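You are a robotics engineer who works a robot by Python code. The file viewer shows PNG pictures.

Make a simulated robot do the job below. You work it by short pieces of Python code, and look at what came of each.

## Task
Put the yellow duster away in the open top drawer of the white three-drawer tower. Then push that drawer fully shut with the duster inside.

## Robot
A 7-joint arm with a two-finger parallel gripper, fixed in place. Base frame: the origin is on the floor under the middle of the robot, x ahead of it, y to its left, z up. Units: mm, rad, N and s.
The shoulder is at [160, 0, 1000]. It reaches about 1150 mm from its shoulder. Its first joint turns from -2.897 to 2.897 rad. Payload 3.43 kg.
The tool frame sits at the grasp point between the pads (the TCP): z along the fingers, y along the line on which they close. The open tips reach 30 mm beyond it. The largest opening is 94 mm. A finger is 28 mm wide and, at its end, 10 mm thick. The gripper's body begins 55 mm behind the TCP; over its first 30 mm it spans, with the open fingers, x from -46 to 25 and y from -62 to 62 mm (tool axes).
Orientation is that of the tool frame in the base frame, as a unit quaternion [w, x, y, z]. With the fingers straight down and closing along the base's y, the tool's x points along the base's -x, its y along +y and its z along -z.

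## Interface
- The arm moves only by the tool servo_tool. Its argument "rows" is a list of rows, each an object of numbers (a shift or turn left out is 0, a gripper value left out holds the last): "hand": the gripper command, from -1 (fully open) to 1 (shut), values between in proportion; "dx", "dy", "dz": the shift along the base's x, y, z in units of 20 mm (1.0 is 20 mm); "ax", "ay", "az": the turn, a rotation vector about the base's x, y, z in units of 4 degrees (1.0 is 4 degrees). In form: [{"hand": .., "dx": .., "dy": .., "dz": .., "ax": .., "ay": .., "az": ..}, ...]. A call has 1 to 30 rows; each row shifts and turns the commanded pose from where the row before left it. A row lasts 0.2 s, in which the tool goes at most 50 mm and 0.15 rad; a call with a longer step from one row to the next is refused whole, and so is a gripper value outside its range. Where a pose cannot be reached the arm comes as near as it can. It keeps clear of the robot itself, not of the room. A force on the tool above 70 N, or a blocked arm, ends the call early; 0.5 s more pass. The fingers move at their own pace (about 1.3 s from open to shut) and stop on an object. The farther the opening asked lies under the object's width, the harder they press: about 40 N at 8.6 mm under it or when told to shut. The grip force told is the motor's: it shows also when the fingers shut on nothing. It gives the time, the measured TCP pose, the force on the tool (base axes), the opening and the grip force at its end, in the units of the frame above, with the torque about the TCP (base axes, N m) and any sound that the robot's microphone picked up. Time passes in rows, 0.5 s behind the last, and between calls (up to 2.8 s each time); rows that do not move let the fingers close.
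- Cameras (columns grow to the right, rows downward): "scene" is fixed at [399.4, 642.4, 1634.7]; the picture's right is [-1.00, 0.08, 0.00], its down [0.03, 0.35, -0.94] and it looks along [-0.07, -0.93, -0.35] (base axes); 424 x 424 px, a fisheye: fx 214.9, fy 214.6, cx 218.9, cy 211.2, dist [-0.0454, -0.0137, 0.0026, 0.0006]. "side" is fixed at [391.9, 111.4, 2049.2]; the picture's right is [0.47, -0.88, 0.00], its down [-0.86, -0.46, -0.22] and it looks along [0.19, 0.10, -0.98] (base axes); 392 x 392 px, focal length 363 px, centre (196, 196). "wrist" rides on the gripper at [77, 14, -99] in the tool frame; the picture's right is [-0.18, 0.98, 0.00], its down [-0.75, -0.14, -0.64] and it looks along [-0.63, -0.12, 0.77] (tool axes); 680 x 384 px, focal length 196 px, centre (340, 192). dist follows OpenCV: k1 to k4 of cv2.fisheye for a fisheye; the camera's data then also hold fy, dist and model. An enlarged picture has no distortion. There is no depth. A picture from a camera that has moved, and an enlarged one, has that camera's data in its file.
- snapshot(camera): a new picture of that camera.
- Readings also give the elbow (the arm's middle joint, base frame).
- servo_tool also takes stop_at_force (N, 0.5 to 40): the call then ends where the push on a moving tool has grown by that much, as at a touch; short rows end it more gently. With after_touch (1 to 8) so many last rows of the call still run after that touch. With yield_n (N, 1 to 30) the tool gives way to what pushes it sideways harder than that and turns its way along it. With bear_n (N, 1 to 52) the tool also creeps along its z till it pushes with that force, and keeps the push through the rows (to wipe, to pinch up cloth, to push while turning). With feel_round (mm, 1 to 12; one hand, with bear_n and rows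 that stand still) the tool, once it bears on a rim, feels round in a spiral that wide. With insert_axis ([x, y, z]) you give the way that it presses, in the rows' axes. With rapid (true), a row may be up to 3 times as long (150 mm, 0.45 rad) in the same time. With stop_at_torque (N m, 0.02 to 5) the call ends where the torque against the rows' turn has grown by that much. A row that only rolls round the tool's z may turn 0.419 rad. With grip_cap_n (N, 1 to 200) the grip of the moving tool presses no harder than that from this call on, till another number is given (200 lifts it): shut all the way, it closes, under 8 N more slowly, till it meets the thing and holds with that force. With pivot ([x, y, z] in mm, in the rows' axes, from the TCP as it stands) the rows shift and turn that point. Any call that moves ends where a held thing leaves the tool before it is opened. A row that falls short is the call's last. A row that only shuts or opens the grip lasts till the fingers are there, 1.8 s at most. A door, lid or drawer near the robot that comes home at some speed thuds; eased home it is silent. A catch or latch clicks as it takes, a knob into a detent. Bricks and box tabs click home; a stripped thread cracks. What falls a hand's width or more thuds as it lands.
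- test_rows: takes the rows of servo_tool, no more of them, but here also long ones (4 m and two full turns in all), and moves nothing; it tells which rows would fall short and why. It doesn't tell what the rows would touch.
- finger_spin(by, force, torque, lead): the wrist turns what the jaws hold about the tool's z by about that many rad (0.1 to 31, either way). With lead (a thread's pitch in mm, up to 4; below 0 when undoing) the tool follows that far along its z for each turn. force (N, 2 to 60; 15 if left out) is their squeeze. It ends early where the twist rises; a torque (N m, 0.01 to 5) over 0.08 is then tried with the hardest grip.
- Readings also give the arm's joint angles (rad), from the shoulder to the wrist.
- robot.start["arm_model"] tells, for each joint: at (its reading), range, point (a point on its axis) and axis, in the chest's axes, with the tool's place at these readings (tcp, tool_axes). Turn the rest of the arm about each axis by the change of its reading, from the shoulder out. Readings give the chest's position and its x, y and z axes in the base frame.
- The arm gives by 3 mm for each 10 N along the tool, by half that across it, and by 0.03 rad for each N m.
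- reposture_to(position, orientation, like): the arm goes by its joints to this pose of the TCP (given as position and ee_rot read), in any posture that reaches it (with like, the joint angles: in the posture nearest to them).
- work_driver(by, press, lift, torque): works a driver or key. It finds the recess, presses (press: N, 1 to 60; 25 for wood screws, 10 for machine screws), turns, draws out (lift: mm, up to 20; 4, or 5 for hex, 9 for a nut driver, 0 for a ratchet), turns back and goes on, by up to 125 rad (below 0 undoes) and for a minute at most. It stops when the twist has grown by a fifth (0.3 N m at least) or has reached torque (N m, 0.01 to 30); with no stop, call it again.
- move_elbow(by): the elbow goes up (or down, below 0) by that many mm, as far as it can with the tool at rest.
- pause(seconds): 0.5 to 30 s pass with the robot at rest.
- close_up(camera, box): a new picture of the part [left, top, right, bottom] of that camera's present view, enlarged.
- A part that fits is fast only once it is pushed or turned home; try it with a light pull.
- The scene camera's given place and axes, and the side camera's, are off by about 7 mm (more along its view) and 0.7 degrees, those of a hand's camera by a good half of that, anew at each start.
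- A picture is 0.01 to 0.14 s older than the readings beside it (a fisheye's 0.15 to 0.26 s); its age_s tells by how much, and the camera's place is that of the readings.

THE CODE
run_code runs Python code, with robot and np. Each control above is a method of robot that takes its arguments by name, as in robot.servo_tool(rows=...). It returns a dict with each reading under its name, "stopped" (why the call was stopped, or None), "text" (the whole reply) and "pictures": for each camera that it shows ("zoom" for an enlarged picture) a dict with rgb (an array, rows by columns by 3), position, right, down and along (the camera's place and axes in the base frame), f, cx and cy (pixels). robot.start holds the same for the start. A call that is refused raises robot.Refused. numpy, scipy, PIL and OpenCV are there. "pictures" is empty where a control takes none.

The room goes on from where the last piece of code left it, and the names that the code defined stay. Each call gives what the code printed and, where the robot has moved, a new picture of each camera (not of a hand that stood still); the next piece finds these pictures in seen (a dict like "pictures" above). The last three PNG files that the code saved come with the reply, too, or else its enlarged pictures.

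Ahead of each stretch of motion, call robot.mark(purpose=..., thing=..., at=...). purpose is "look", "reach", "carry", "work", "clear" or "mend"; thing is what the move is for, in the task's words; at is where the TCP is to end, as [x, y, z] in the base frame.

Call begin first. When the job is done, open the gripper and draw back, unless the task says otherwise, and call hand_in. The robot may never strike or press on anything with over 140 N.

Request:
begin()

```text
The code runs in /workdir/runs/start0.
clock: 0.0
position: [292.6, 425.7, 1317.2]
ee_rot: [-0.001, 0.0, 1.0, 0.0]
wrist_force: [-0.1, -0.4, -0.2]
ft_torque: [0.0, -0.01, 0.01]
finger_gap: 94.0
grasp_force: 0.1
joint angles: [-1.246, -0.082, 0.023, 1.696, 0.002, 1.525, 1.269]
elbow: [160.3, -0.4, 1501.3]
chest position: [160.1, -0.4, 999.0]
chest axes: [[1.0, -0.0002, -0.0003], [0.0002, 1.0, 0.0], [0.0003, 0.0, 1.0]]
at 0 s; pictures: scene, wrist, side
```

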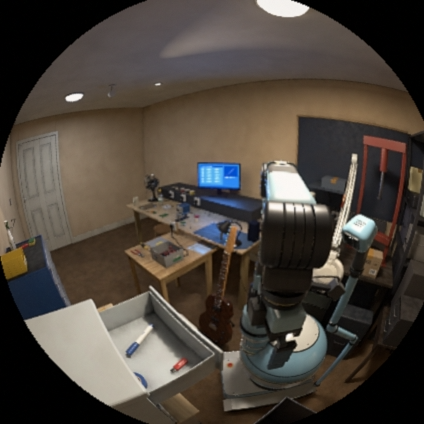

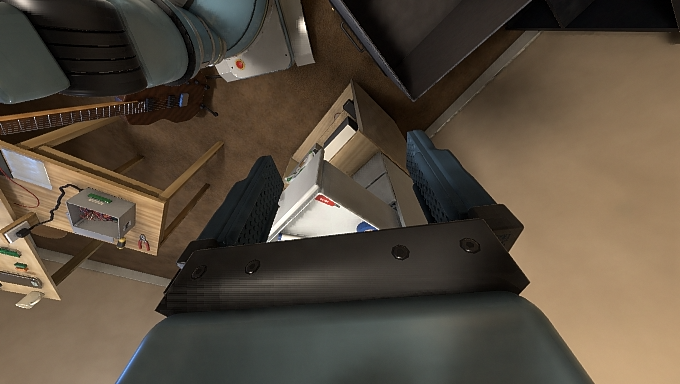

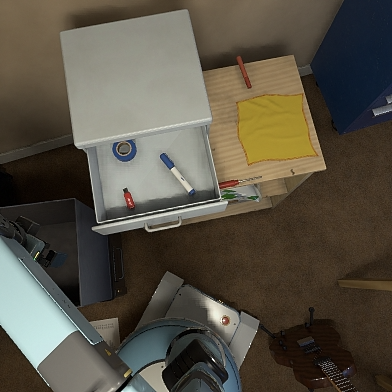

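```python
import json
from PIL import Image
print({k:(v if k!='pictures' else None) for k,v in robot.start.items()})
for c,p in robot.start['pictures'].items():
    print(c,{k:v for k,v in p.items() if k!='rgb'})
z1=robot.close_up(camera='side',box=[50,0,340,250])
print(z1.keys()); print(z1['text'])
z2=robot.close_up(camera='side',box=[205,60,335,190])
z3=robot.close_up(camera='scene',box=[0,250,240,424])
for i,z in enumerate([z1,z2,z3]):
    p=z['pictures']['zoom']; print({k:v for k,v in p.items() if k!='rgb'},p['rgb'].shape)
    Image.fromarray(p['rgb']).save(f'z{i}.png')
```

```text
{'stopped': None, 'text': 'clock: 0.0\nposition: [292.6, 425.7, 1317.2]\nee_rot: [-0.001, 0.0, 1.0, 0.0]\nwrist_force: [-0.1, -0.4, -0.2]\nft_torque: [0.0, -0.01, 0.01]\nfinger_gap: 94.0\ngrasp_force: 0.1\njoint angles: [-1.246, -0.082, 0.023, 1.696, 0.002, 1.525, 1.269]\nelbow: [160.3, -0.4, 1501.3]\nchest position: [160.1, -0.4, 999.0]\nchest axes: [[1.0, -0.0002, -0.0003], [0.0002, 1.0, 0.0], [0.0003, 0.0, 1.0]]', 'clock': 0.0, 'position': [292.6, 425.7, 1317.2], 'ee_rot': [-0.001, 0.0, 1.0, 0.0], 'wrist_force': [-0.1, -0.4, -0.2], 'ft_torque': [0.0, -0.01, 0.01], 'finger_gap': 94.0, 'grasp_force': 0.1, 'joint angles': [-1.246, -0.082, 0.023, 1.696, 0.002, 1.525, 1.269], 'elbow': [160.3, -0.4, 1501.3], 'chest position': [160.1, -0.4, 999.0], 'chest axes': [[1.0, -0.0002, -0.0003], [0.0002, 1.0, 0.0], [0.0003, 0.0, 1.0]], 'pictures': None, 'arm_model': {'at': [-1.24651, -0.08133, 0.02269, 1.69663, 0.00175, 1.52612, 1.2692], 'range': [[-2.86234, 2.86234], [-1.46608, 2.05949], [-2.56563, 2.56563], [0.03491, 2.56563], [-2.86234, 2.86234], [-2.00713, 2.00713], [-3.00197, 3.00197]], 'point': [[-0.3, 0.0, -158.5], [-0.3, 0.0, 1.5], [-4.2, -11.5, 150.5], [-0.7, 2.4, 501.6], [41.8, 139.1, 538.1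], [130.9, 425.7, 524.7], [131.0, 425.7, 454.7]], 'axis': [[0.0003, 0.0, -1.0], [-0.9479, 0.3187, -0.0003], [-0.0262, -0.077, 0.9967], [-0.9548, 0.2971, -0.0022], [0.2969, 0.9539, -0.0444], [-0.9548, 0.2972, -0.0004], [0.0004, 0.0001, -1.0]], 'slides': [False, False, False, False, False, False, False], 'tcp': [131.0, 425.7, 319.7], 'tool_axes': [[-1.0, 0.0002, -0.0004], [0.0002, 1.0, 0.0001], [0.0004, 0.0001, -1.0]]}}
scene {'position': array([ 399.4,  642.4, 1634.7]), 'right': array([-0.9969,  0.0787,  0.    ]), 'down': array([ 0.0274,  0.347 , -0.9375]), 'along': array([-0.0738, -0.9345, -0.3481]), 'f': 214.9, 'cx': 218.9, 'cy': 211.2, 'fy': 214.6, 'dist': array([-0.0454, -0.0137,  0.0026,  0.0006]), 'model': 'fisheye', 'age_s': 0.174}
wrist {'position': array([ 214.2,  440.3, 1416.4]), 'right': array([ 1.834e-01,  9.830e-01, -1.000e-04]), 'down': array([ 0.7536, -0.1405,  0.6421]), 'along': array([ 0.6312, -0.1178, -0.7667]), 'f': 195.6, 'cx': 340.0, 'cy': 192.0, 'age_s': 0.02}
side {'position': array([ 391.9,  111.4, 2049.2]), 'right': array([ 0.4676, -0.8839,  0.    ]), 'down': array([-0.8623, -0.4561, -0.2199]), 'along': array([ 0.1944,  0.1028, -0.9755]), 'f': 363.2, 'cx': 196.0, 'cy': 196.0, 'age_s': 0.044}
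dict_keys(['stopped', 'text', '1.35 times; it has an f, cx and cy of its own', 'pictures'])
1.35 times; it has an f, cx and cy of its own
{'position': array([ 391.9,  111.4, 2049.2]), 'right': array([ 0.4676, -0.8839,  0.    ]), 'down': array([-0.8623, -0.4561, -0.2199]), 'along': array([ 0.1944,  0.1028, -0.9755]), 'f': 491.0, 'cx': 197.4, 'cy': 264.9, 'age_s': 0.044} (392, 392, 3)
{'position': array([ 391.9,  111.4, 2049.2]), 'right': array([ 0.4676, -0.8839,  0.    ]), 'down': array([-0.8623, -0.4561, -0.2199]), 'along': array([ 0.1944,  0.1028, -0.9755]), 'f': 1095.3, 'cx': -27.1, 'cy': 410.1, 'age_s': 0.044} (392, 392, 3)
{'position': array([ 399.4,  642.4, 1634.7]), 'right': array([-0.9969,  0.0787,  0.    ]), 'down': array([ 0.0274,  0.347 , -0.9375]), 'along': array([-0.0738, -0.9345, -0.3481]), 'f': 182.6, 'cx': 391.4, 'cy': 32.3, 'age_s': 0.174} (424, 424, 3)
at 0 s; pictures: z0.png, z1.png, z2.png
```

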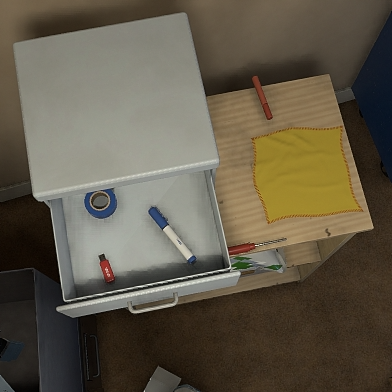

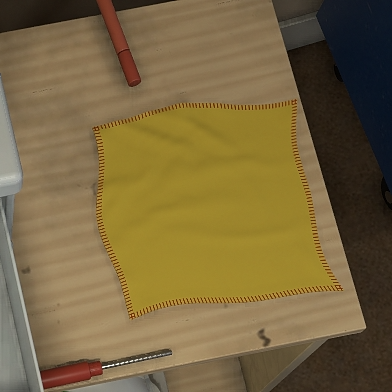

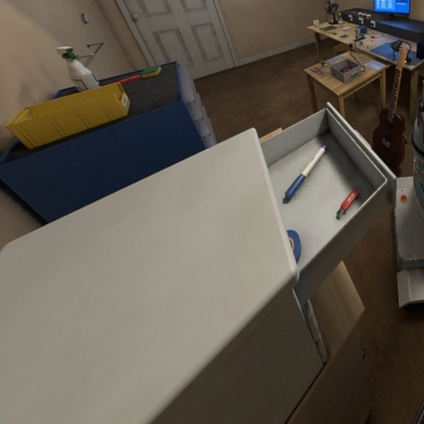

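```python
def save(p,name,scale=2):
    im=Image.fromarray(p['rgb']); im=im.resize((im.width*scale,im.height*scale),Image.LANCZOS); im.save(name)
A=robot.close_up(camera='side',box=[70,110,240,250])['pictures']['zoom']
B=robot.close_up(camera='scene',box=[85,275,235,424])['pictures']['zoom']
C=robot.close_up(camera='wrist',box=[240,60,460,260])['pictures']['zoom']
for n,p in zip('ABC',[A,B,C]):
    print(n,{k:v for k,v in p.items() if k!='rgb'},p['rgb'].shape); save(p,n+'.png')
```

```text
A {'position': array([ 391.9,  111.4, 2049.2]), 'right': array([ 0.4676, -0.8839,  0.    ]), 'down': array([-0.8623, -0.4561, -0.2199]), 'along': array([ 0.1944,  0.1028, -0.9755]), 'f': 837.6, 'cx': 290.5, 'cy': 232.9, 'age_s': 0.044} (392, 392, 3)
B {'position': array([ 399.4,  642.4, 1634.7]), 'right': array([-0.9969,  0.0787,  0.    ]), 'down': array([ 0.0274,  0.347 , -0.9375]), 'along': array([-0.0738, -0.9345, -0.3481]), 'f': 186.0, 'cx': 398.7, 'cy': 24.9, 'age_s': 0.174} (424, 424, 3)
C {'position': array([ 214.2,  440.3, 1416.4]), 'right': array([ 1.834e-01,  9.830e-01, -1.000e-04]), 'down': array([ 0.7536, -0.1405,  0.6421]), 'along': array([ 0.6312, -0.1178, -0.7667]), 'f': 375.5, 'cx': 320.8, 'cy': 253.4, 'age_s': 0.02} (384, 680, 3)
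at 0 s; pictures: A.png, B.png, C.png
```

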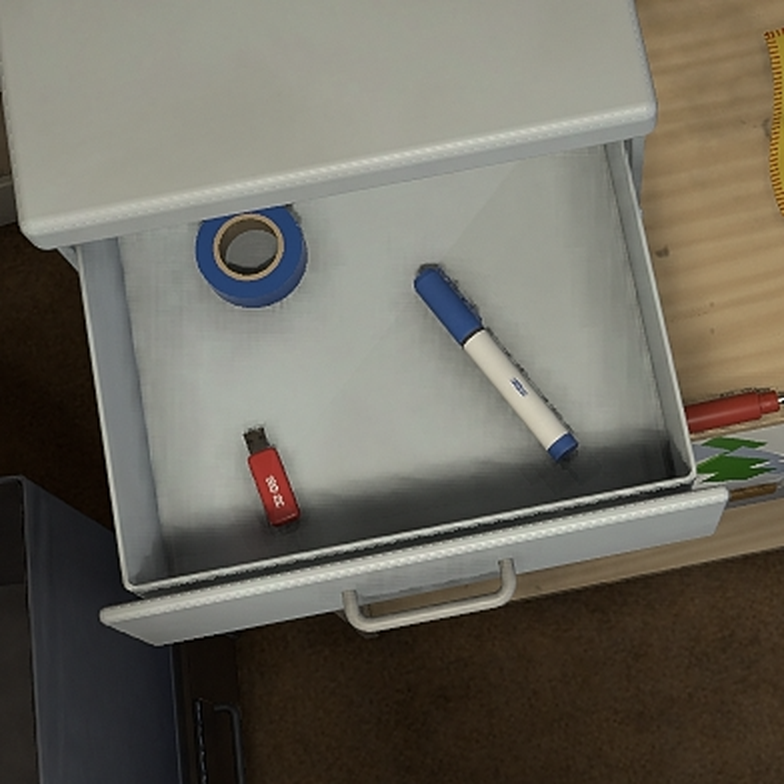

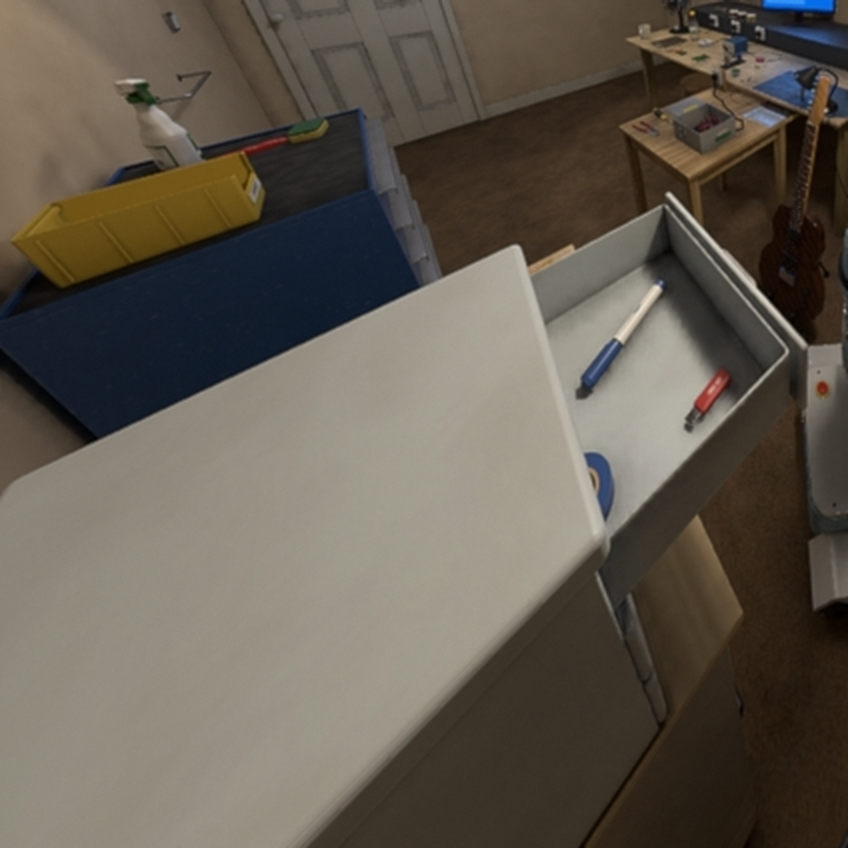

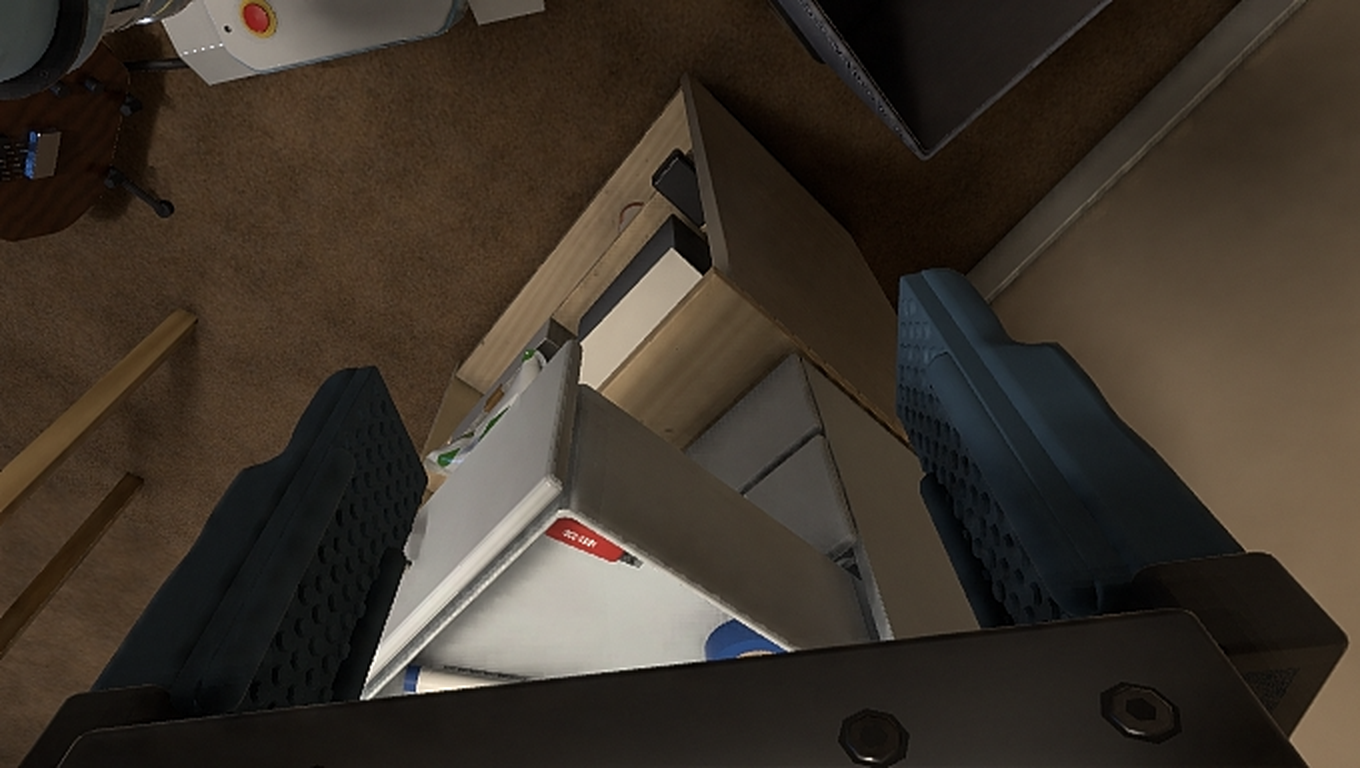

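```python
def ray(p,u,v,s=1):
    u=(u+0.5)/s-0.5 if False else u/s; v=v/s
    d=p['along']+p['right']*(u-p['cx'])/p['f']+p['down']*(v-p['cy'])/p['f']
    return np.array(p['position'],float),d/np.linalg.norm(d)
def tri(*obs):
    M=np.zeros((3,3));b=np.zeros(3)
    rs=[ray(*o) for o in obs]
    for o,d in rs:
        P=np.eye(3)-np.outer(d,d);M+=P;b+=P@o
    x=np.linalg.solve(M,b)
    return x.round(1),[round(float(np.linalg.norm(np.cross(x-o,d))),1) for o,d in rs]
def onz(p,u,v,z,s=1):
    o,d=ray(p,u,v,s); return (o+d*(z-o[2])/d[2]).round(1)
def proj(p,x,s=1):
    r=np.array(x,float)-p['position']; w=r@p['along']
    return (np.array([p['cx']+p['f']*(r@p['right'])/w,p['cy']+p['f']*(r@p['down'])/w])*s).round(1)
print('front L',tri((A,103,612,2),(B,805,347,2),(C,553,483,2)))
print('front R',tri((A,725,491,2),(B,668,194,2)))
print('box L',tri((A,130,592,2),(B,788,350,2),(C,563,513,2)))
print('box R',tri((A,694,480,2),(B,665,207,2)))
print('top L',tri((A,28,230,2),(B,601,538,2)))
print('top R',tri((A,652,112,2),(B,516,248,2)))
print('usb',tri((A,275,490,2),(B,710,395,2),(C,580,540,2)))
print('marker end',tri((A,563,448,2),(B,661,286,2)))
print('marker cap',tri((A,428,275,2),(B,585,386,2)))
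print('cab corner',tri((C,715,268,2),(B,743,615,2)))
print('tower foot',tri((C,802,355,2),(B,660,725,2)))
print('front bottom L',tri((A,157,645,2),(C,578,342,2)))
print('estop',tri((robot.start['pictures']['side'],226,321),(C,257,17,2),(B,822,388,2)))
```

```text
front L (array([ 375.1,  379.9, 1199.5]), [4.6, 4.9, 2.7])
front R (array([ 580.7,  128.1, 1193. ]), [5.0, 5.0])
box L (array([ 392.6,  377. , 1193.2]), [2.6, 4.7, 2.5])
box R (array([ 581.7,  145.7, 1181.9]), [4.1, 4.1])
top L (array([ 528.6,  508.8, 1228.9]), [3.5, 3.5])
top R (array([ 738.4,  252.9, 1227.2]), [4.0, 4.0])
usb (array([ 484. ,  360.2, 1104.2]), [1.1, 7.2, 6.7])
marker end (array([ 579.1,  224.3, 1104.1]), [5.6, 5.6])
marker cap (array([ 636.6,  345.1, 1100.7]), [4.6, 4.6])
cab corner (array([450.9, 455.4, 851.5]), [2.3, 2.3])
tower foot (array([529.5, 515.7, 868.1]), [2.2, 2.2])
front bottom L (array([ 376.5,  378.6, 1088.8]), [0.3, 0.3])
estop (array([ 265.8, -118.7,  154. ]), [11.1, 5.4, 8.9])
at 0 s; pictures: none, as the robot has not moved
```

```python
D=z2['pictures']['zoom']; E=z1['pictures']['zoom']
th=np.radians(39.3); U=np.array([np.cos(th),np.sin(th),0]); V=np.array([-np.sin(th),np.cos(th),0])
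def uv(x): return np.array([x@U,x@V,x[2]]).round(1)
def xyz(u,v,z): return u*U+v*V+np.array([0,0,z])
for n,(u,v) in dict(TL=(94,128),TR=(296,100),BR=(342,290),BL=(132,318),mid=(215,205),pen=(134,84),screwtip=(172,352),cabFR=(366,331),wr=(195,128)).items():
    x=onz(D,u,v,860);print(n,x,uv(x))
for n,(u,v,z) in dict(cabBR=(330,74,860),cabFR=(372,230,860),towerBL=(14,43,1228),towerBR=(187,13,1228),towerFL=(32,196,1228),towerFR=(219,162,1228),frontL=(56,307,1196),frontR=(240,272,1196)).items():
    x=onz(E,u,v,z);print(n,x,uv(x))
for n,(u,v,z) in dict(boxFL=(130,592,1188),boxFR=(694,480,1188),boxBL=(80,250,1188),boxBR=(622,143,1188),tape=(250,247,1115),usb=(275,490,1102),m1=(563,448,1102),m2=(428,275,1102),h1=(352,622,1145),h2=(508,594,1145)).items():
    x=onz(A,u,v,z,2);print(n,x,uv(x))
save(D,'D.png')
F=robot.close_up(camera='side',box=[228,85,328,175])['pictures']['zoom']; save(F,'F.png')
```

```text
TL [997.8 270.  860. ] [ 943.2 -423.1  860. ]
TR [1142.6   73.9  860. ] [ 931.  -666.5  860. ]
BR [950.  -69.9 860. ] [ 690.9 -655.8  860. ]
BL [808.  127.3 860. ] [ 705.9 -413.3  860. ]
mid [976.4 102.3 860. ] [ 820.4 -539.3  860. ]
pen [1071.3  253.3  860. ] [ 989.5 -482.5  860. ]
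screwtip [793.1  69.8 860. ] [ 657.9 -448.3  860. ]
cabFR [ 918.  -113.5  860. ] [ 638.5 -669.3  860. ]
wr [1053.6  164.5  860. ] [ 919.5 -540.   860. ]
cabBR [1268.4  166.7  860. ] [1087.1 -674.4  860. ]
cabFR [ 914.7 -110.5  860. ] [ 637.8 -664.9  860. ]
towerBL [ 775.7  710.4 1228. ] [1050.2   58.4 1228. ]
towerBR [ 988.6  449.8 1228. ] [1049.9 -278.1 1228. ]
towerFL [ 529.2  515.2 1228. ] [ 735.8   63.5 1228. ]
towerFR [ 741.5  252.3 1228. ] [ 733.6 -274.4 1228. ]
frontL [ 379.7  384.5 1196. ] [ 537.4   57.  1196. ]
frontR [ 585.9  128.4 1196. ] [ 534.7 -271.7 1196. ]
boxFL [ 395.   377.4 1188. ] [ 544.7   41.9 1188. ]
boxFR [ 584.5  146.  1188. ] [ 544.8 -257.2 1188. ]
boxBL [ 542.5  498.6 1188. ] [ 735.6   42.2 1188. ]
boxBR [ 735.2  267.4 1188. ] [ 738.3 -258.7 1188. ]
tape [ 603.7  443.9 1115. ] [ 748.3  -38.9 1115. ]
usb [ 485.3  360.8 1102. ] [ 604.1  -28.2 1102. ]
m1 [ 585.1  225.4 1102. ] [ 595.5 -196.2 1102. ]
m2 [ 641.   346.1 1102. ] [ 715.2 -138.2 1102. ]
h1 [ 437.4  275.8 1145. ] [ 513.2  -63.6 1145. ]
h2 [ 490.3  208.4 1145. ] [ 511.4 -149.3 1145. ]
at 0 s; pictures: D.png, F.png
```

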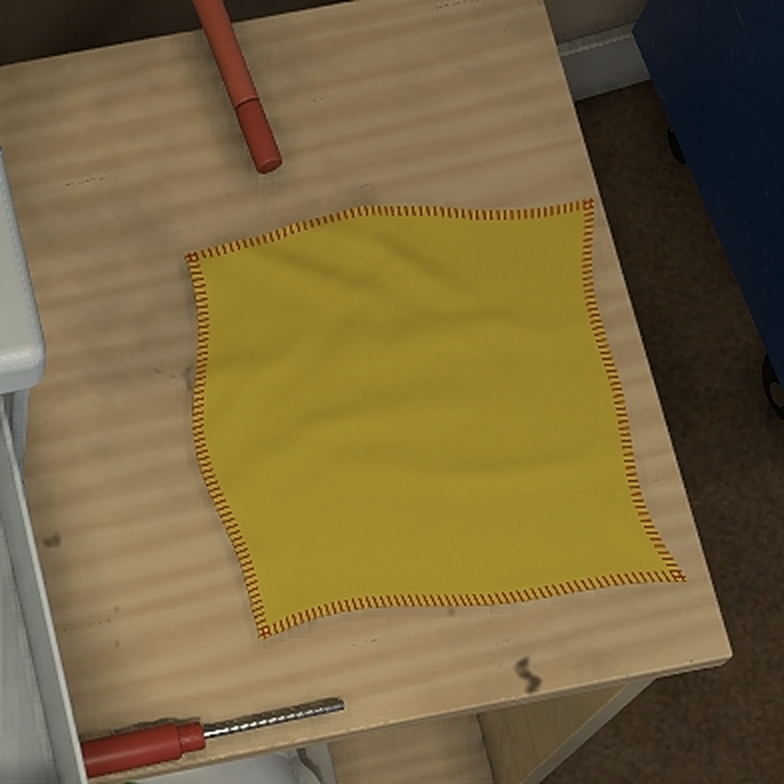

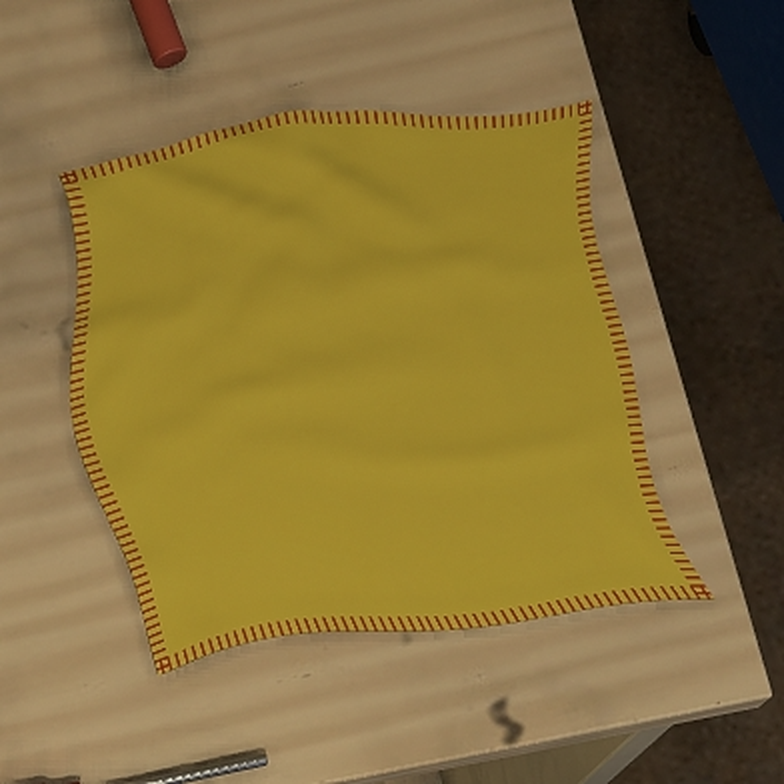

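```python
from scipy.spatial.transform import Rotation as R, Slerp
from scipy.interpolate import CubicSpline, PchipInterpolator
from scipy.optimize import least_squares
am=robot.start['arm_model']; CH=np.array(robot.start['chest position'])
def fk(q):
    Rm=np.eye(3); t=np.zeros(3); pts=[]
    for i in range(7):
        p=np.array(am['point'][i]);a=np.array(am['axis'][i])
        pts.append(Rm@p+t+CH)
        Ri=R.from_rotvec(a/np.linalg.norm(a)*(q[i]-am['at'][i])).as_matrix()
        t=t+Rm@(p-Ri@p); Rm=Rm@Ri
    return Rm@np.array(am['tcp'])+t+CH, Rm@np.array(am['tool_axes']).T, np.array(pts)
def q2R(q): return R.from_quat([q[1],q[2],q[3],q[0]])
def R2q(r): x=r.as_quat(); return [x[3],x[0],x[1],x[2]]
R0=R.from_matrix(np.diag([-1,1,-1.]))
def yawR(deg): return R.from_euler('z',deg,degrees=True)*R0
def ik(p,r,q0,w=0.01):
    def f(q):
        P,M,_=fk(q); return np.r_[(P-p),200*(R.from_matrix(M)*r.inv()).as_rotvec(),w*(q-q0)]
    return least_squares(f,q0).x
def boxd(x,lo,hi):
    y=np.array([x@U,x@V,x[2]]); return np.linalg.norm(np.maximum(0,np.maximum(np.array(lo)-y,y-np.array(hi))))
def clear(q):
    P,M,pts=fk(q); out=[]
    for a,b in [(1,3),(3,4),(4,5),(5,6)]:
        s=[pts[a]+(pts[b]-pts[a])*k for k in np.linspace(0,1,30)]
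        out.append((round(min(boxd(x,(533,-273,1088),(740,58,1197)) for x in s)),round(min(boxd(x,(733,-278,860),(1050,64,1229)) for x in s))))
    return out
def path(p0,r0,wps,r1,vmax=42,hand=None,rfrac=(0,1),n=None,wmax=0.12):
    P=np.array([p0]+list(wps),float); d=np.r_[0,np.cumsum(np.linalg.norm(np.diff(P,axis=0),axis=1))]
    cs=CubicSpline(d,P,bc_type='natural') if len(P)>2 else (lambda s:P[0]+np.outer(s/d[-1],P[1]-P[0]))
    ss=np.linspace(0,d[-1],400); X=cs(ss); L=np.r_[0,np.cumsum(np.linalg.norm(np.diff(X,axis=0),axis=1))]
    rv=(r1*r0.inv()).as_rotvec()
    def prof(n):
        k=np.arange(n)+0.5; ramp=min(4,n/2); v=np.minimum(1,np.minimum(k/ramp,(n-k)/ramp)); return np.r_[0,np.cumsum(v)]/v.sum()
    def rot(s):
        a=np.clip((s-rfrac[0])/(rfrac[1]-rfrac[0]),0,1); return a
    if n is None:
        n=2
        while np.diff(prof(n)).max()*L[-1]>vmax or np.diff(rot(prof(n))).max()*np.linalg.norm(rv)>wmax: n+=1
    s=prof(n); Q=np.array([np.interp(s*L[-1],L,X[:,i]) for i in range(3)]).T; a=rot(s)
    rows=[]
    for i in range(n):
        dp=(Q[i+1]-Q[i])/20; dr=np.degrees(rv*(a[i+1]-a[i]))/4
        row=dict(dx=dp[0],dy=dp[1],dz=dp[2],ax=dr[0],ay=dr[1],az=dr[2])
        if hand is not None: row['hand']=hand(s[i+1]) if callable(hand) else hand
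        rows.append({k:float(v) for k,v in row.items()})
    return rows,Q,[R.from_rotvec(rv*x)*r0 for x in a]
st=robot.start
Rg=yawR(39.3-90)
rows,Q,Rs=path(st['position'],q2R(st['ee_rot']),[xyz(640,-170,1335),xyz(760,-440,1290),xyz(815,-535,1130),xyz(818,-540,1020)],Rg,rfrac=(0,0.8),hand=-1)
q=np.array(st['joint angles'])
for x,r in list(zip(Q,Rs))+[(xyz(818,-540,z),Rg) for z in (960,920,888)]:
    q=ik(x,r,q); print(uv(x),q.round(2),uv(fk(q)[2][3]),clear(q))
print(len(rows)); print(robot.test_rows(rows=rows)['text'])
G=robot.close_up(camera='side',box=[0,200,260,392])['pictures']['zoom']; save(G,'G.png')
H=robot.close_up(camera='scene',box=[200,140,390,400])['pictures']['zoom']; save(H,'H.png')
```

```text
[ 496.1  144.1 1317.2] [-1.24 -0.08  0.02  1.7   0.    1.52  1.27] [ 125.4  -99.  1500.6] [(409, 609), (445, 577), (338, 385), (272, 335)]
[ 498.3  139.4 1317.5] [-1.24 -0.08  0.01  1.7   0.    1.52  1.26] [ 125.   -99.6 1500.6] [(409, 609), (445, 576), (337, 383), (270, 333)]
[ 504.9  125.3 1318.3] [-1.22 -0.08 -0.    1.7   0.    1.53  1.25] [ 124.  -101.1 1500.6] [(409, 609), (444, 575), (334, 377), (266, 325)]
[ 516.   101.7 1319.7] [-1.2  -0.09 -0.03  1.7  -0.    1.53  1.22] [ 123.2 -103.1 1500.6] [(410, 610), (443, 573), (331, 368), (262, 315)]
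[ 531.5   68.7 1321.6] [-1.16 -0.09 -0.08  1.7  -0.    1.53  1.18] [ 124.  -104.7 1500.6] [(409, 609), (440, 569), (330, 359), (260, 304)]
[ 549.2   31.  1323.8] [-1.12 -0.08 -0.12  1.68 -0.01  1.54  1.14] [ 127.8 -105.1 1500.6] [(408, 608), (435, 562), (332, 352), (262, 294)]
[ 566.7   -6.8 1326. ] [-1.08 -0.07 -0.17  1.66 -0.01  1.54  1.1 ] [ 135.  -104.5 1500.5] [(405, 604), (429, 554), (334, 345), (264, 285)]
[ 584.1  -44.6 1328.2] [-1.04 -0.04 -0.22  1.64 -0.01  1.55  1.06] [ 145.6 -103.2 1500.1] [(401, 599), (422, 544), (336, 339), (266, 277)]
[ 601.3  -82.5 1330.3] [-0.99 -0.01 -0.27  1.6  -0.    1.56  1.02] [ 159.5 -101.7 1499.3] [(394, 592), (414, 532), (338, 333), (268, 270)]
[ 618.3 -120.6 1332.4] [-0.95  0.02 -0.31  1.56  0.01  1.56  0.98] [ 176.9 -100.5 1497.7] [(386, 582), (404, 518), (340, 329), (270, 264)]
[ 635.1 -158.7 1334.4] [-0.9   0.07 -0.35  1.51  0.02  1.58  0.94] [ 197.5 -100.3 1495.1] [(376, 569), (393, 502), (342, 325), (272, 260)]
[ 651.6 -197.  1336.4] [-0.85  0.11 -0.39  1.45  0.04  1.59  0.9 ] [ 221.2 -101.9 1491. ] [(363, 553), (381, 484), (342, 323), (274, 256)]
[ 668.  -235.3 1337.7] [-0.79  0.17 -0.42  1.38  0.07  1.61  0.86] [ 247.5 -105.9 1484.9] [(348, 534), (368, 464), (341, 320), (276, 252)]
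[ 684.3 -273.7 1337.6] [-0.73  0.23 -0.44  1.31  0.1   1.62  0.83] [ 276.  -113.2 1476.6] [(330, 511), (353, 442), (336, 317), (276, 248)]
[ 700.8 -311.9 1335.1] [-0.67  0.3  -0.46  1.23  0.13  1.64  0.81] [ 305.6 -124.2 1465.7] [(310, 484), (335, 418), (328, 314), (276, 246)]
[ 717.3 -349.7 1329.2] [-0.6   0.37 -0.48  1.15  0.17  1.66  0.79] [ 335.4 -139.3 1451.9] [(287, 455), (313, 391), (316, 310), (278, 246)]
[ 734.  -386.4 1318.7] [-0.54  0.44 -0.49  1.07  0.2   1.68  0.79] [ 364.1 -157.8 1435.2] [(263, 423), (288, 363), (299, 301), (281, 250)]
[ 750.5 -421.1 1302.5] [-0.48  0.51 -0.49  0.99  0.23  1.68  0.79] [ 390.4 -178.3 1416.3] [(239, 390), (260, 333), (278, 286), (283, 253)]
[ 766.4 -452.3 1280. ] [-0.43  0.58 -0.49  0.93  0.26  1.68  0.81] [ 413.3 -198.5 1396.3] [(214, 361), (232, 303), (256, 268), (284, 255)]
[ 781.2 -479.2 1251.8] [-0.39  0.64 -0.49  0.89  0.29  1.66  0.83] [ 432.7 -216.4 1376.3] [(192, 335), (205, 274), (234, 247), (283, 256)]
[ 794.3 -501.6 1219.2] [-0.36  0.7  -0.5   0.87  0.31  1.63  0.86] [ 448.7 -231.2 1357.5] [(171, 312), (181, 247), (213, 227), (283, 256)]
[ 805.1 -519.3 1183.1] [-0.35  0.75 -0.49  0.87  0.33  1.59  0.86] [ 461.5 -242.4 1341. ] [(152, 294), (160, 224), (193, 207), (282, 257)]
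[ 813.  -531.9 1144.2] [-0.34  0.78 -0.49  0.9   0.34  1.53  0.85] [ 471.4 -249.4 1327.8] [(138, 280), (143, 205), (176, 189), (281, 259)]
[ 817.3 -538.7 1103.3] [-0.34  0.81 -0.48  0.95  0.34  1.46  0.83] [ 478.9 -251.7 1318.5] [(127, 269), (130, 188), (160, 173), (280, 261)]
[ 818.5 -540.5 1066.9] [-0.34  0.82 -0.48  1.    0.35  1.39  0.82] [ 484.4 -251.1 1312.6] [(119, 262), (121, 175), (146, 160), (279, 263)]
[ 818.3 -540.4 1040.8] [-0.35  0.83 -0.47  1.05  0.35  1.34  0.82] [ 488.3 -250.3 1308.4] [(114, 257), (114, 166), (136, 151), (279, 262)]
[ 818.1 -540.1 1025.2] [-0.35  0.84 -0.47  1.07  0.36  1.31  0.81] [ 490.7 -250.  1305.6] [(111, 254), (110, 161), (130, 146), (278, 262)]
[ 818. -540. 1020.] [-0.35  0.84 -0.47  1.08  0.36  1.3   0.81] [ 491.6 -250.  1304.6] [(109, 253), (108, 159), (128, 145), (278, 262)]
[ 818. -540.  960.] [-0.35  0.88 -0.46  1.14  0.37  1.2   0.79] [ 503.4 -252.3 1288.6] [(91, 237), (87, 140), (105, 131), (278, 262)]
[ 818. -540.  920.] [-0.35  0.91 -0.45  1.17  0.39  1.14  0.78] [ 512.1 -255.5 1274.9] [(76, 226), (71, 129), (92, 125), (278, 262)]
[ 818. -540.  888.] [-0.35  0.94 -0.44  1.19  0.4   1.09  0.77] [ 519.3 -258.7 1262.4] [(63, 216), (58, 124), (84, 123), (278, 262)]
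27
every row is in reach
at 0 s; pictures: scene, wrist, side, G.png, H.png
```

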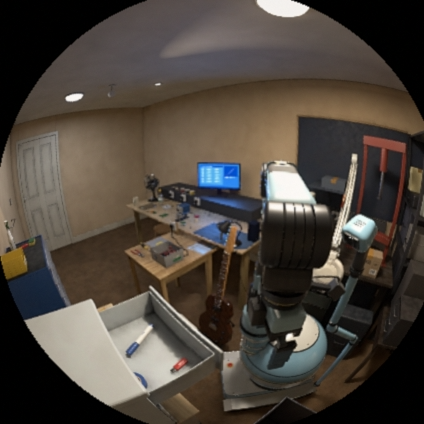

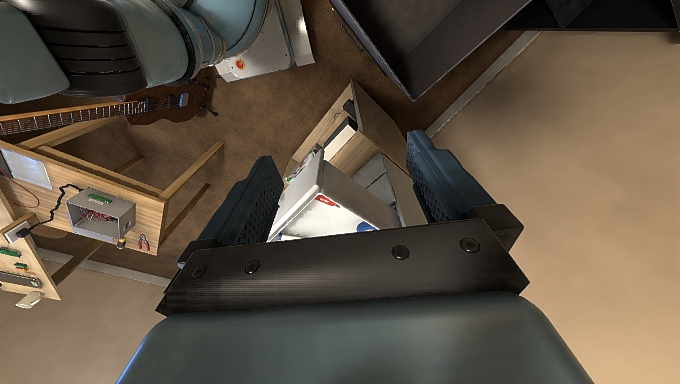

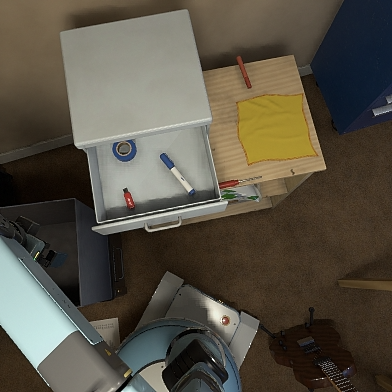

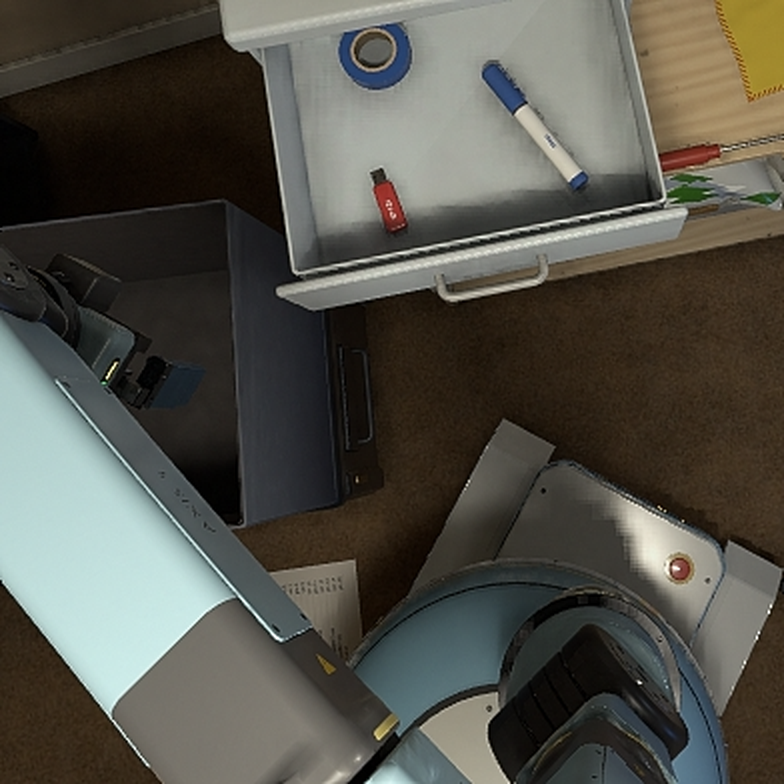

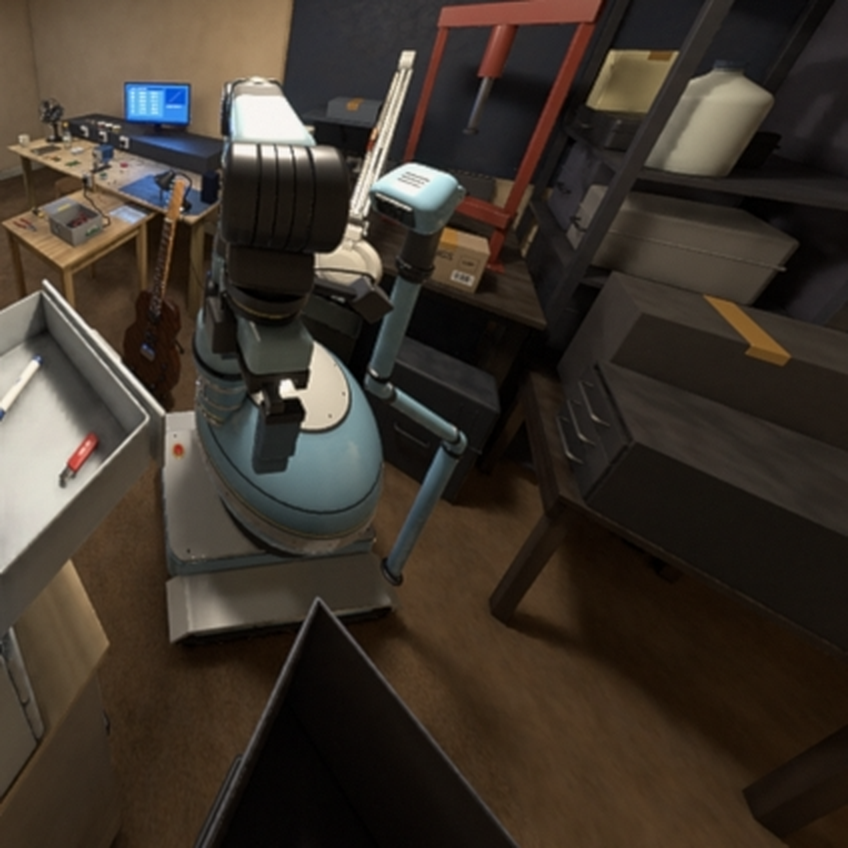

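```python
rows,Q,Rs=path(st['position'],q2R(st['ee_rot']),[xyz(640,-185,1330),xyz(765,-455,1280),xyz(816,-538,1110)],Rg,rfrac=(0,0.85),hand=-1,vmax=46)
print(len(rows),[tuple(uv(x)) for x in Q[::3]])
robot.mark(purpose='reach',thing='yellow duster',at=[float(a) for a in xyz(818,-540,890)])
r=robot.servo_tool(rows=rows)
print(r['text']); q=np.array(r['joint angles']); print(uv(np.array(r['position'])),uv(np.array(r['elbow'])),clear(q))
```

```text
23 [(np.float64(496.1), np.float64(144.1), np.float64(1317.2)), (np.float64(516.5), np.float64(97.1), np.float64(1318.9)), (np.float64(568.8), np.float64(-22.9), np.float64(1323.4)), (np.float64(623.7), np.float64(-148.0), np.float64(1328.4)), (np.float64(679.1), np.float64(-273.0), np.float64(1332.3)), (np.float64(735.5), np.float64(-395.7), np.float64(1315.2)), (np.float64(784.3), np.float64(-489.7), np.float64(1233.6)), (np.float64(811.2), np.float64(-531.1), np.float64(1131.2))]
clock: 5.7
position: [969.7, 100.5, 1112.8]
ee_rot: [0.0, 0.427, 0.904, 0.0]
wrist_force: [-0.8, 0.1, -0.1]
ft_torque: [-0.04, -0.03, -0.01]
finger_gap: 94.0
grasp_force: 0.1
joint angles: [-0.349, 0.791, -0.504, 0.953, 0.353, 1.468, 0.824]
elbow: [523.4, 111.2, 1324.0]
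joints allow a turn about the tool's z of: [2.443, -4.189]
chest position: [160.5, -0.4, 998.9]
chest axes: [[1.0, -0.0001, -0.0007], [0.0001, 1.0, 0.0], [0.0007, 0.0, 1.0]]
[ 814.  -536.4 1112.8] [ 475.5 -245.5 1324. ] [(133, 274), (137, 194), (165, 178), (278, 259)]
at 6 s; pictures: scene, wrist, side
```

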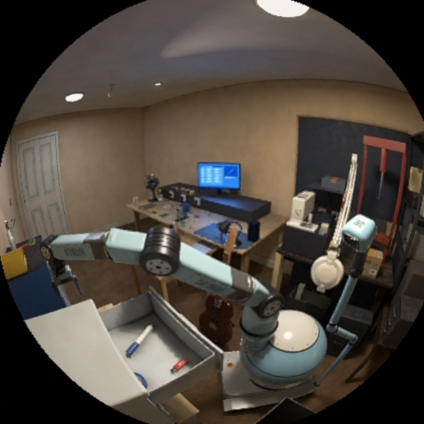

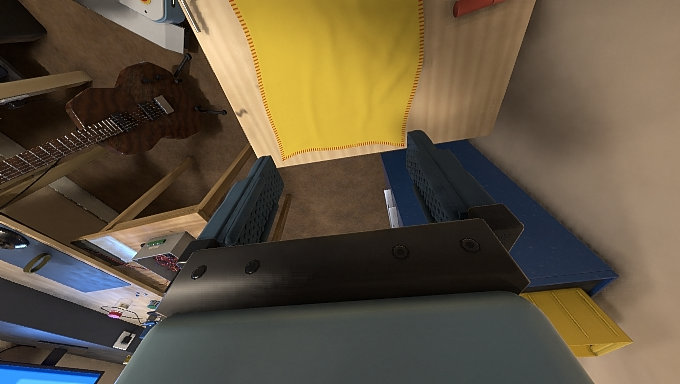

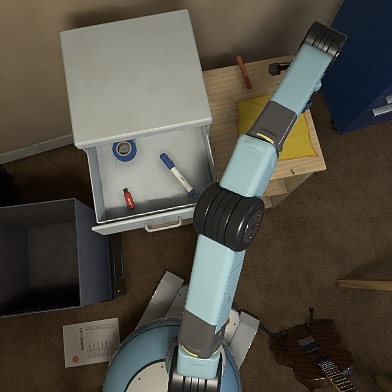

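```python
W1=seen['wrist']; print({k:v for k,v in W1.items() if k!='rgb'})
W1z=robot.close_up(camera='wrist',box=[200,0,540,192])['pictures']['zoom']; save(W1z,'W1.png')
S1=robot.close_up(camera='side',box=[170,10,360,270])['pictures']['zoom']; save(S1,'S1.png')
q=np.array(r['joint angles'])
def ik_elbow(p,rr,q0,j3):
    def f(q):
        P,M,_=fk(q); return np.r_[(P-p),200*(R.from_matrix(M)*rr.inv()).as_rotvec(),200*(q[2]-j3)]
    return least_squares(f,q0).x
for j3 in (-0.45,0,0.2,0.4):
    qq=ik_elbow(xyz(818,-540,980),Rg,q,j3); qg=ik(xyz(818,-540,888),Rg,qq)
    print(j3,qq.round(2),uv(fk(qq)[2][3]),clear(qq),'grasp',uv(fk(qg)[2][3]),clear(qg))
    print('   ',[tuple(uv(fk(q+(qq-q)*k)[0]).tolist()) for k in (0.25,0.5,0.75)])
```

```text
{'position': array([ 933.2,  168.8, 1210.5]), 'right': array([0.8748, 0.4845, 0.0029]), 'down': array([ 0.3697, -0.6714,  0.6423]), 'along': array([ 0.3132, -0.5608, -0.7664]), 'f': 195.6, 'cx': 340.0, 'cy': 192.0, 'age_s': 0.03}
-0.45 [-0.35  0.86 -0.45  1.12  0.36  1.23  0.8 ] [ 498.1 -252.7 1295.2] [(99, 244), (96, 147), (113, 136), (278, 262)] grasp [ 518.2 -260.4 1263.2] [(64, 218), (59, 126), (86, 124), (278, 262)]
    [(816.3, -538.9, 1081.2), (818.3, -540.2, 1047.4), (818.9, -540.6, 1013.6)]
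0 [-0.12  0.82  0.    1.12 -0.    1.19  1.01] [ 457.2 -312.3 1307.5] [(135, 289), (130, 200), (154, 180), (278, 262)] grasp [ 476.1 -324.2 1276.3] [(107, 265), (103, 183), (136, 176), (278, 262)]
    [(812.1, -544.2, 1075.7), (812.5, -547.1, 1039.6), (814.3, -545.6, 1007.5)]
0.2 [-0.02  0.83  0.2   1.12 -0.16  1.2   1.1 ] [ 440.6 -339.7 1305.1] [(152, 308), (147, 222), (170, 197), (278, 262)] grasp [ 458.3 -353.1 1273.8] [(130, 288), (127, 209), (157, 197), (278, 262)]
    [(809.9, -546.1, 1069.4), (809.3, -549.3, 1030.8), (811.9, -546.9, 1000.6)]
0.4 [ 0.08  0.86  0.4   1.12 -0.32  1.22  1.19] [ 424.8 -367.7 1297.8] [(170, 328), (165, 244), (186, 212), (278, 262)] grasp [ 440.9 -382.3 1266. ] [(154, 312), (151, 234), (178, 215), (278, 262)]
    [(807.7, -547.2, 1060.7), (806.2, -549.9, 1018.7), (809.6, -546.7, 991.1)]
at 6 s; pictures: W1.png, S1.png
```

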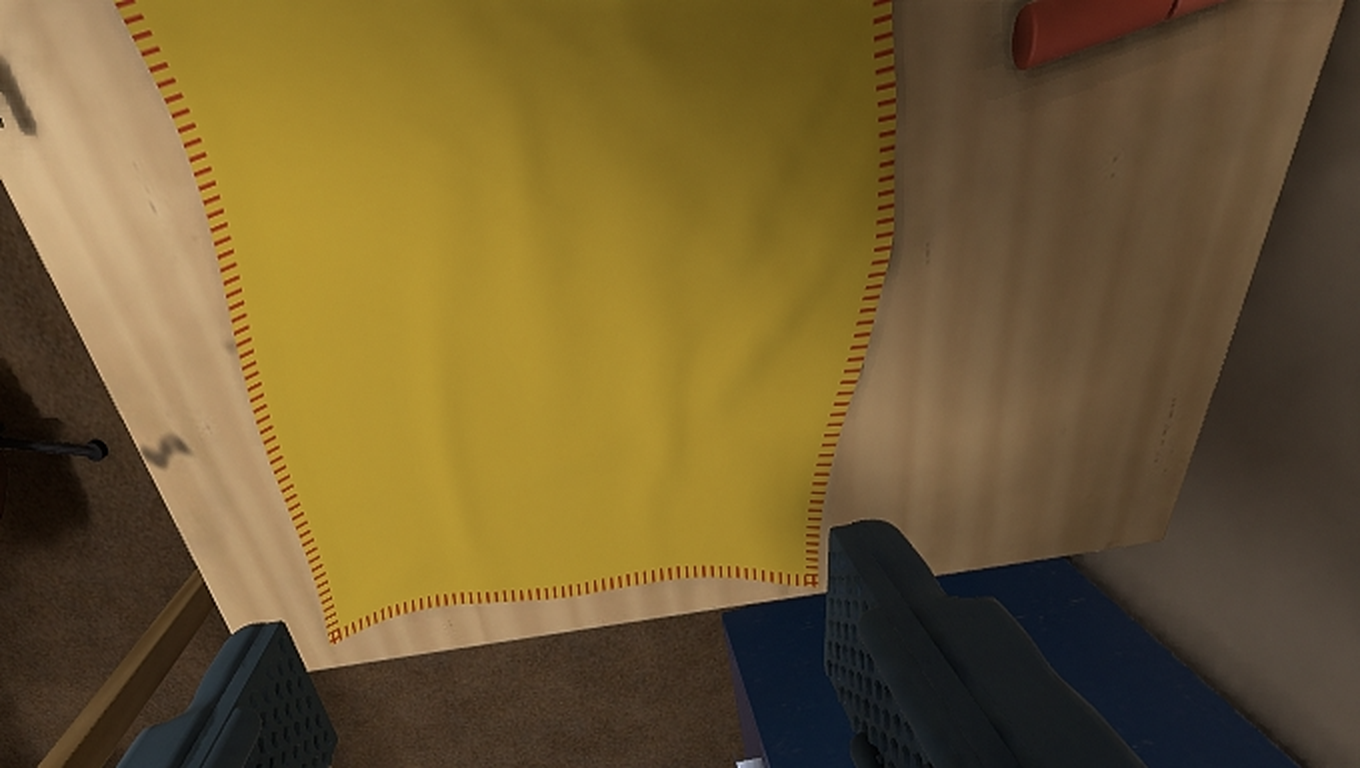

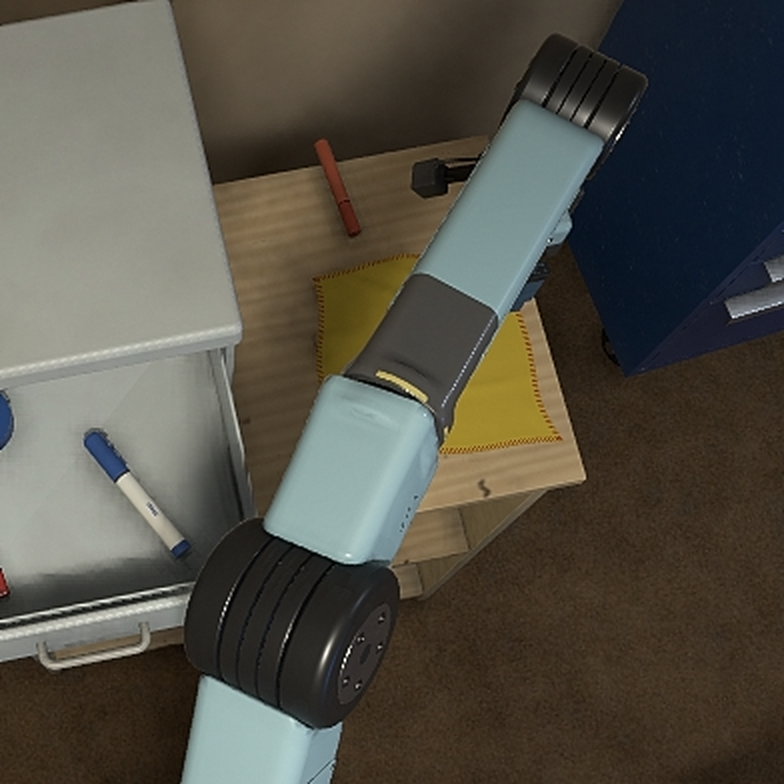

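```python
for n,o in dict(BR=((W1z,333,642,2),(D,685,580,2)),TR=((W1z,816,586,2),(D,593,199,2)),cab=((W1z,307,669,2),(D,733,655,2)),knot=((W1z,166,451,2),(D,527,675,2)),pen=((W1z,1025,37,2),(D,269,165,2))).items():
    x,e=tri(*o); print(n,x,uv(x),e)
for z in (850,860):
    print(z,[uv(onz(W1z,u,v,z,2)).tolist() for u,v in [(333,642),(816,586),(120,0),(892,0),(600,590),(230,300),(890,270)]])
```

```text
BR [937.2 -63.8 876.8] [ 684.8 -643.   876.8] [6.0, 6.0]
TR [1129.8   75.5  871.4] [ 922.1 -657.2  871.4] [5.6, 5.6]
cab [ 928.8 -114.   836.2] [ 646.5 -676.5  836.2] [4.3, 4.3]
knot [846.1  -7.8 879.2] [ 649.8 -541.9  879.2] [5.1, 5.1]
pen [1037.6  245.3  920.6] [ 958.3 -467.4  920.6] [1.3, 1.3]
850 [[673.4, -650.4, 850.0], [924.2, -663.6, 850.0], [692.5, -406.7, 850.0], [943.0, -452.3, 850.0], [816.9, -646.1, 850.0], [689.9, -493.6, 850.0], [949.0, -530.5, 850.0]]
860 [[677.7, -645.2, 860.0], [921.6, -657.9, 860.0], [696.4, -408.2, 860.0], [939.9, -452.4, 860.0], [817.2, -641.0, 860.0], [693.8, -492.6, 860.0], [945.7, -528.5, 860.0]]
at 6 s; pictures: none, as the robot has not moved
```

```python
ph=xyz(815,-533,945)
qq=ik_elbow(ph,Rg,q,0.28); print(qq.round(3),clear(qq),clear(ik(xyz(815,-533,885),Rg,qq)))
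robot.mark(purpose='reach',thing='yellow duster',at=[float(a) for a in xyz(815,-533,890)])
r=robot.reposture_to(position=[float(a) for a in ph],orientation=[float(a) for a in R2q(Rg)],like=[float(a) for a in qq])
print(r['text']); q=np.array(r['joint angles']); print(uv(np.array(r['position'])),uv(np.array(r['elbow'])),clear(q))
```

```text
[ 0.02   0.852  0.28   1.182 -0.231  1.137  1.151] [(156, 313), (149, 225), (169, 199), (271, 255)] [(141, 300), (137, 218), (162, 201), (271, 255)]
clock: 8.0
position: [968.1, 104.3, 945.0]
ee_rot: [0.001, 0.428, 0.904, 0.0]
wrist_force: [0.4, -1.0, 0.2]
ft_torque: [0.01, 0.0, 0.01]
finger_gap: 94.0
grasp_force: 0.1
joint angles: [0.021, 0.846, 0.281, 1.187, -0.232, 1.136, 1.152]
elbow: [560.9, 1.1, 1299.5]
chest position: [160.6, -0.4, 998.9]
chest axes: [[1.0, -0.0001, -0.0008], [0.0001, 1.0, 0.0], [0.0008, 0.0, 1.0]]
[ 815.2 -532.5  945. ] [ 434.7 -354.4 1299.5] [(158, 315), (150, 226), (169, 199), (269, 254)]
at 8 s; pictures: scene, wrist, side
```

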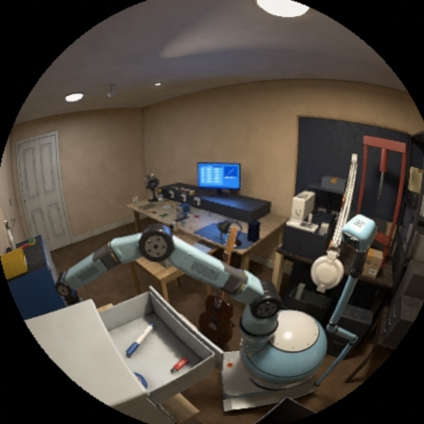

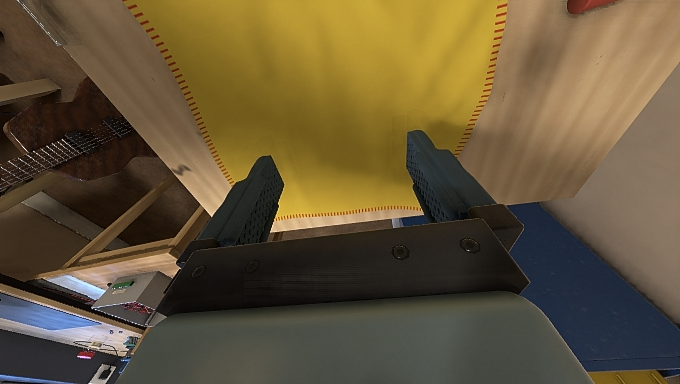

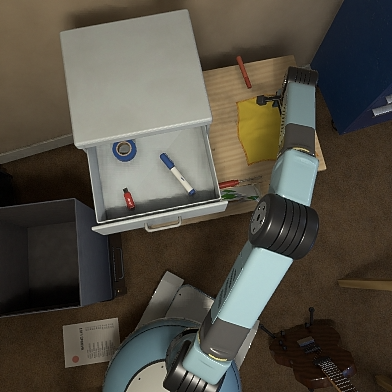

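```python
W2=seen['wrist']
W2z=robot.close_up(camera='wrist',box=[100,60,280,200])['pictures']['zoom']; save(W2z,'W2.png')
for n,o in dict(knot=((W1z,166,451,2),(W2,181,169)),cabB=((W1z,1164,541,2),(W2,575,197)),pen=((W1z,1025,37,2),(W2,571,6))).items():
    x,e=tri(*o); print(n,x,uv(x),e)
```

```text
knot [840.5  -5.7 872.4] [ 646.8 -536.8  872.4] [1.7, 1.7]
cabB [1248.8  172.2  870.2] [1075.4 -657.7  870.2] [0.5, 0.5]
pen [1055.5  256.1  870. ] [ 979.  -470.4  870. ] [1.3, 1.3]
at 8 s; pictures: W2.png
```

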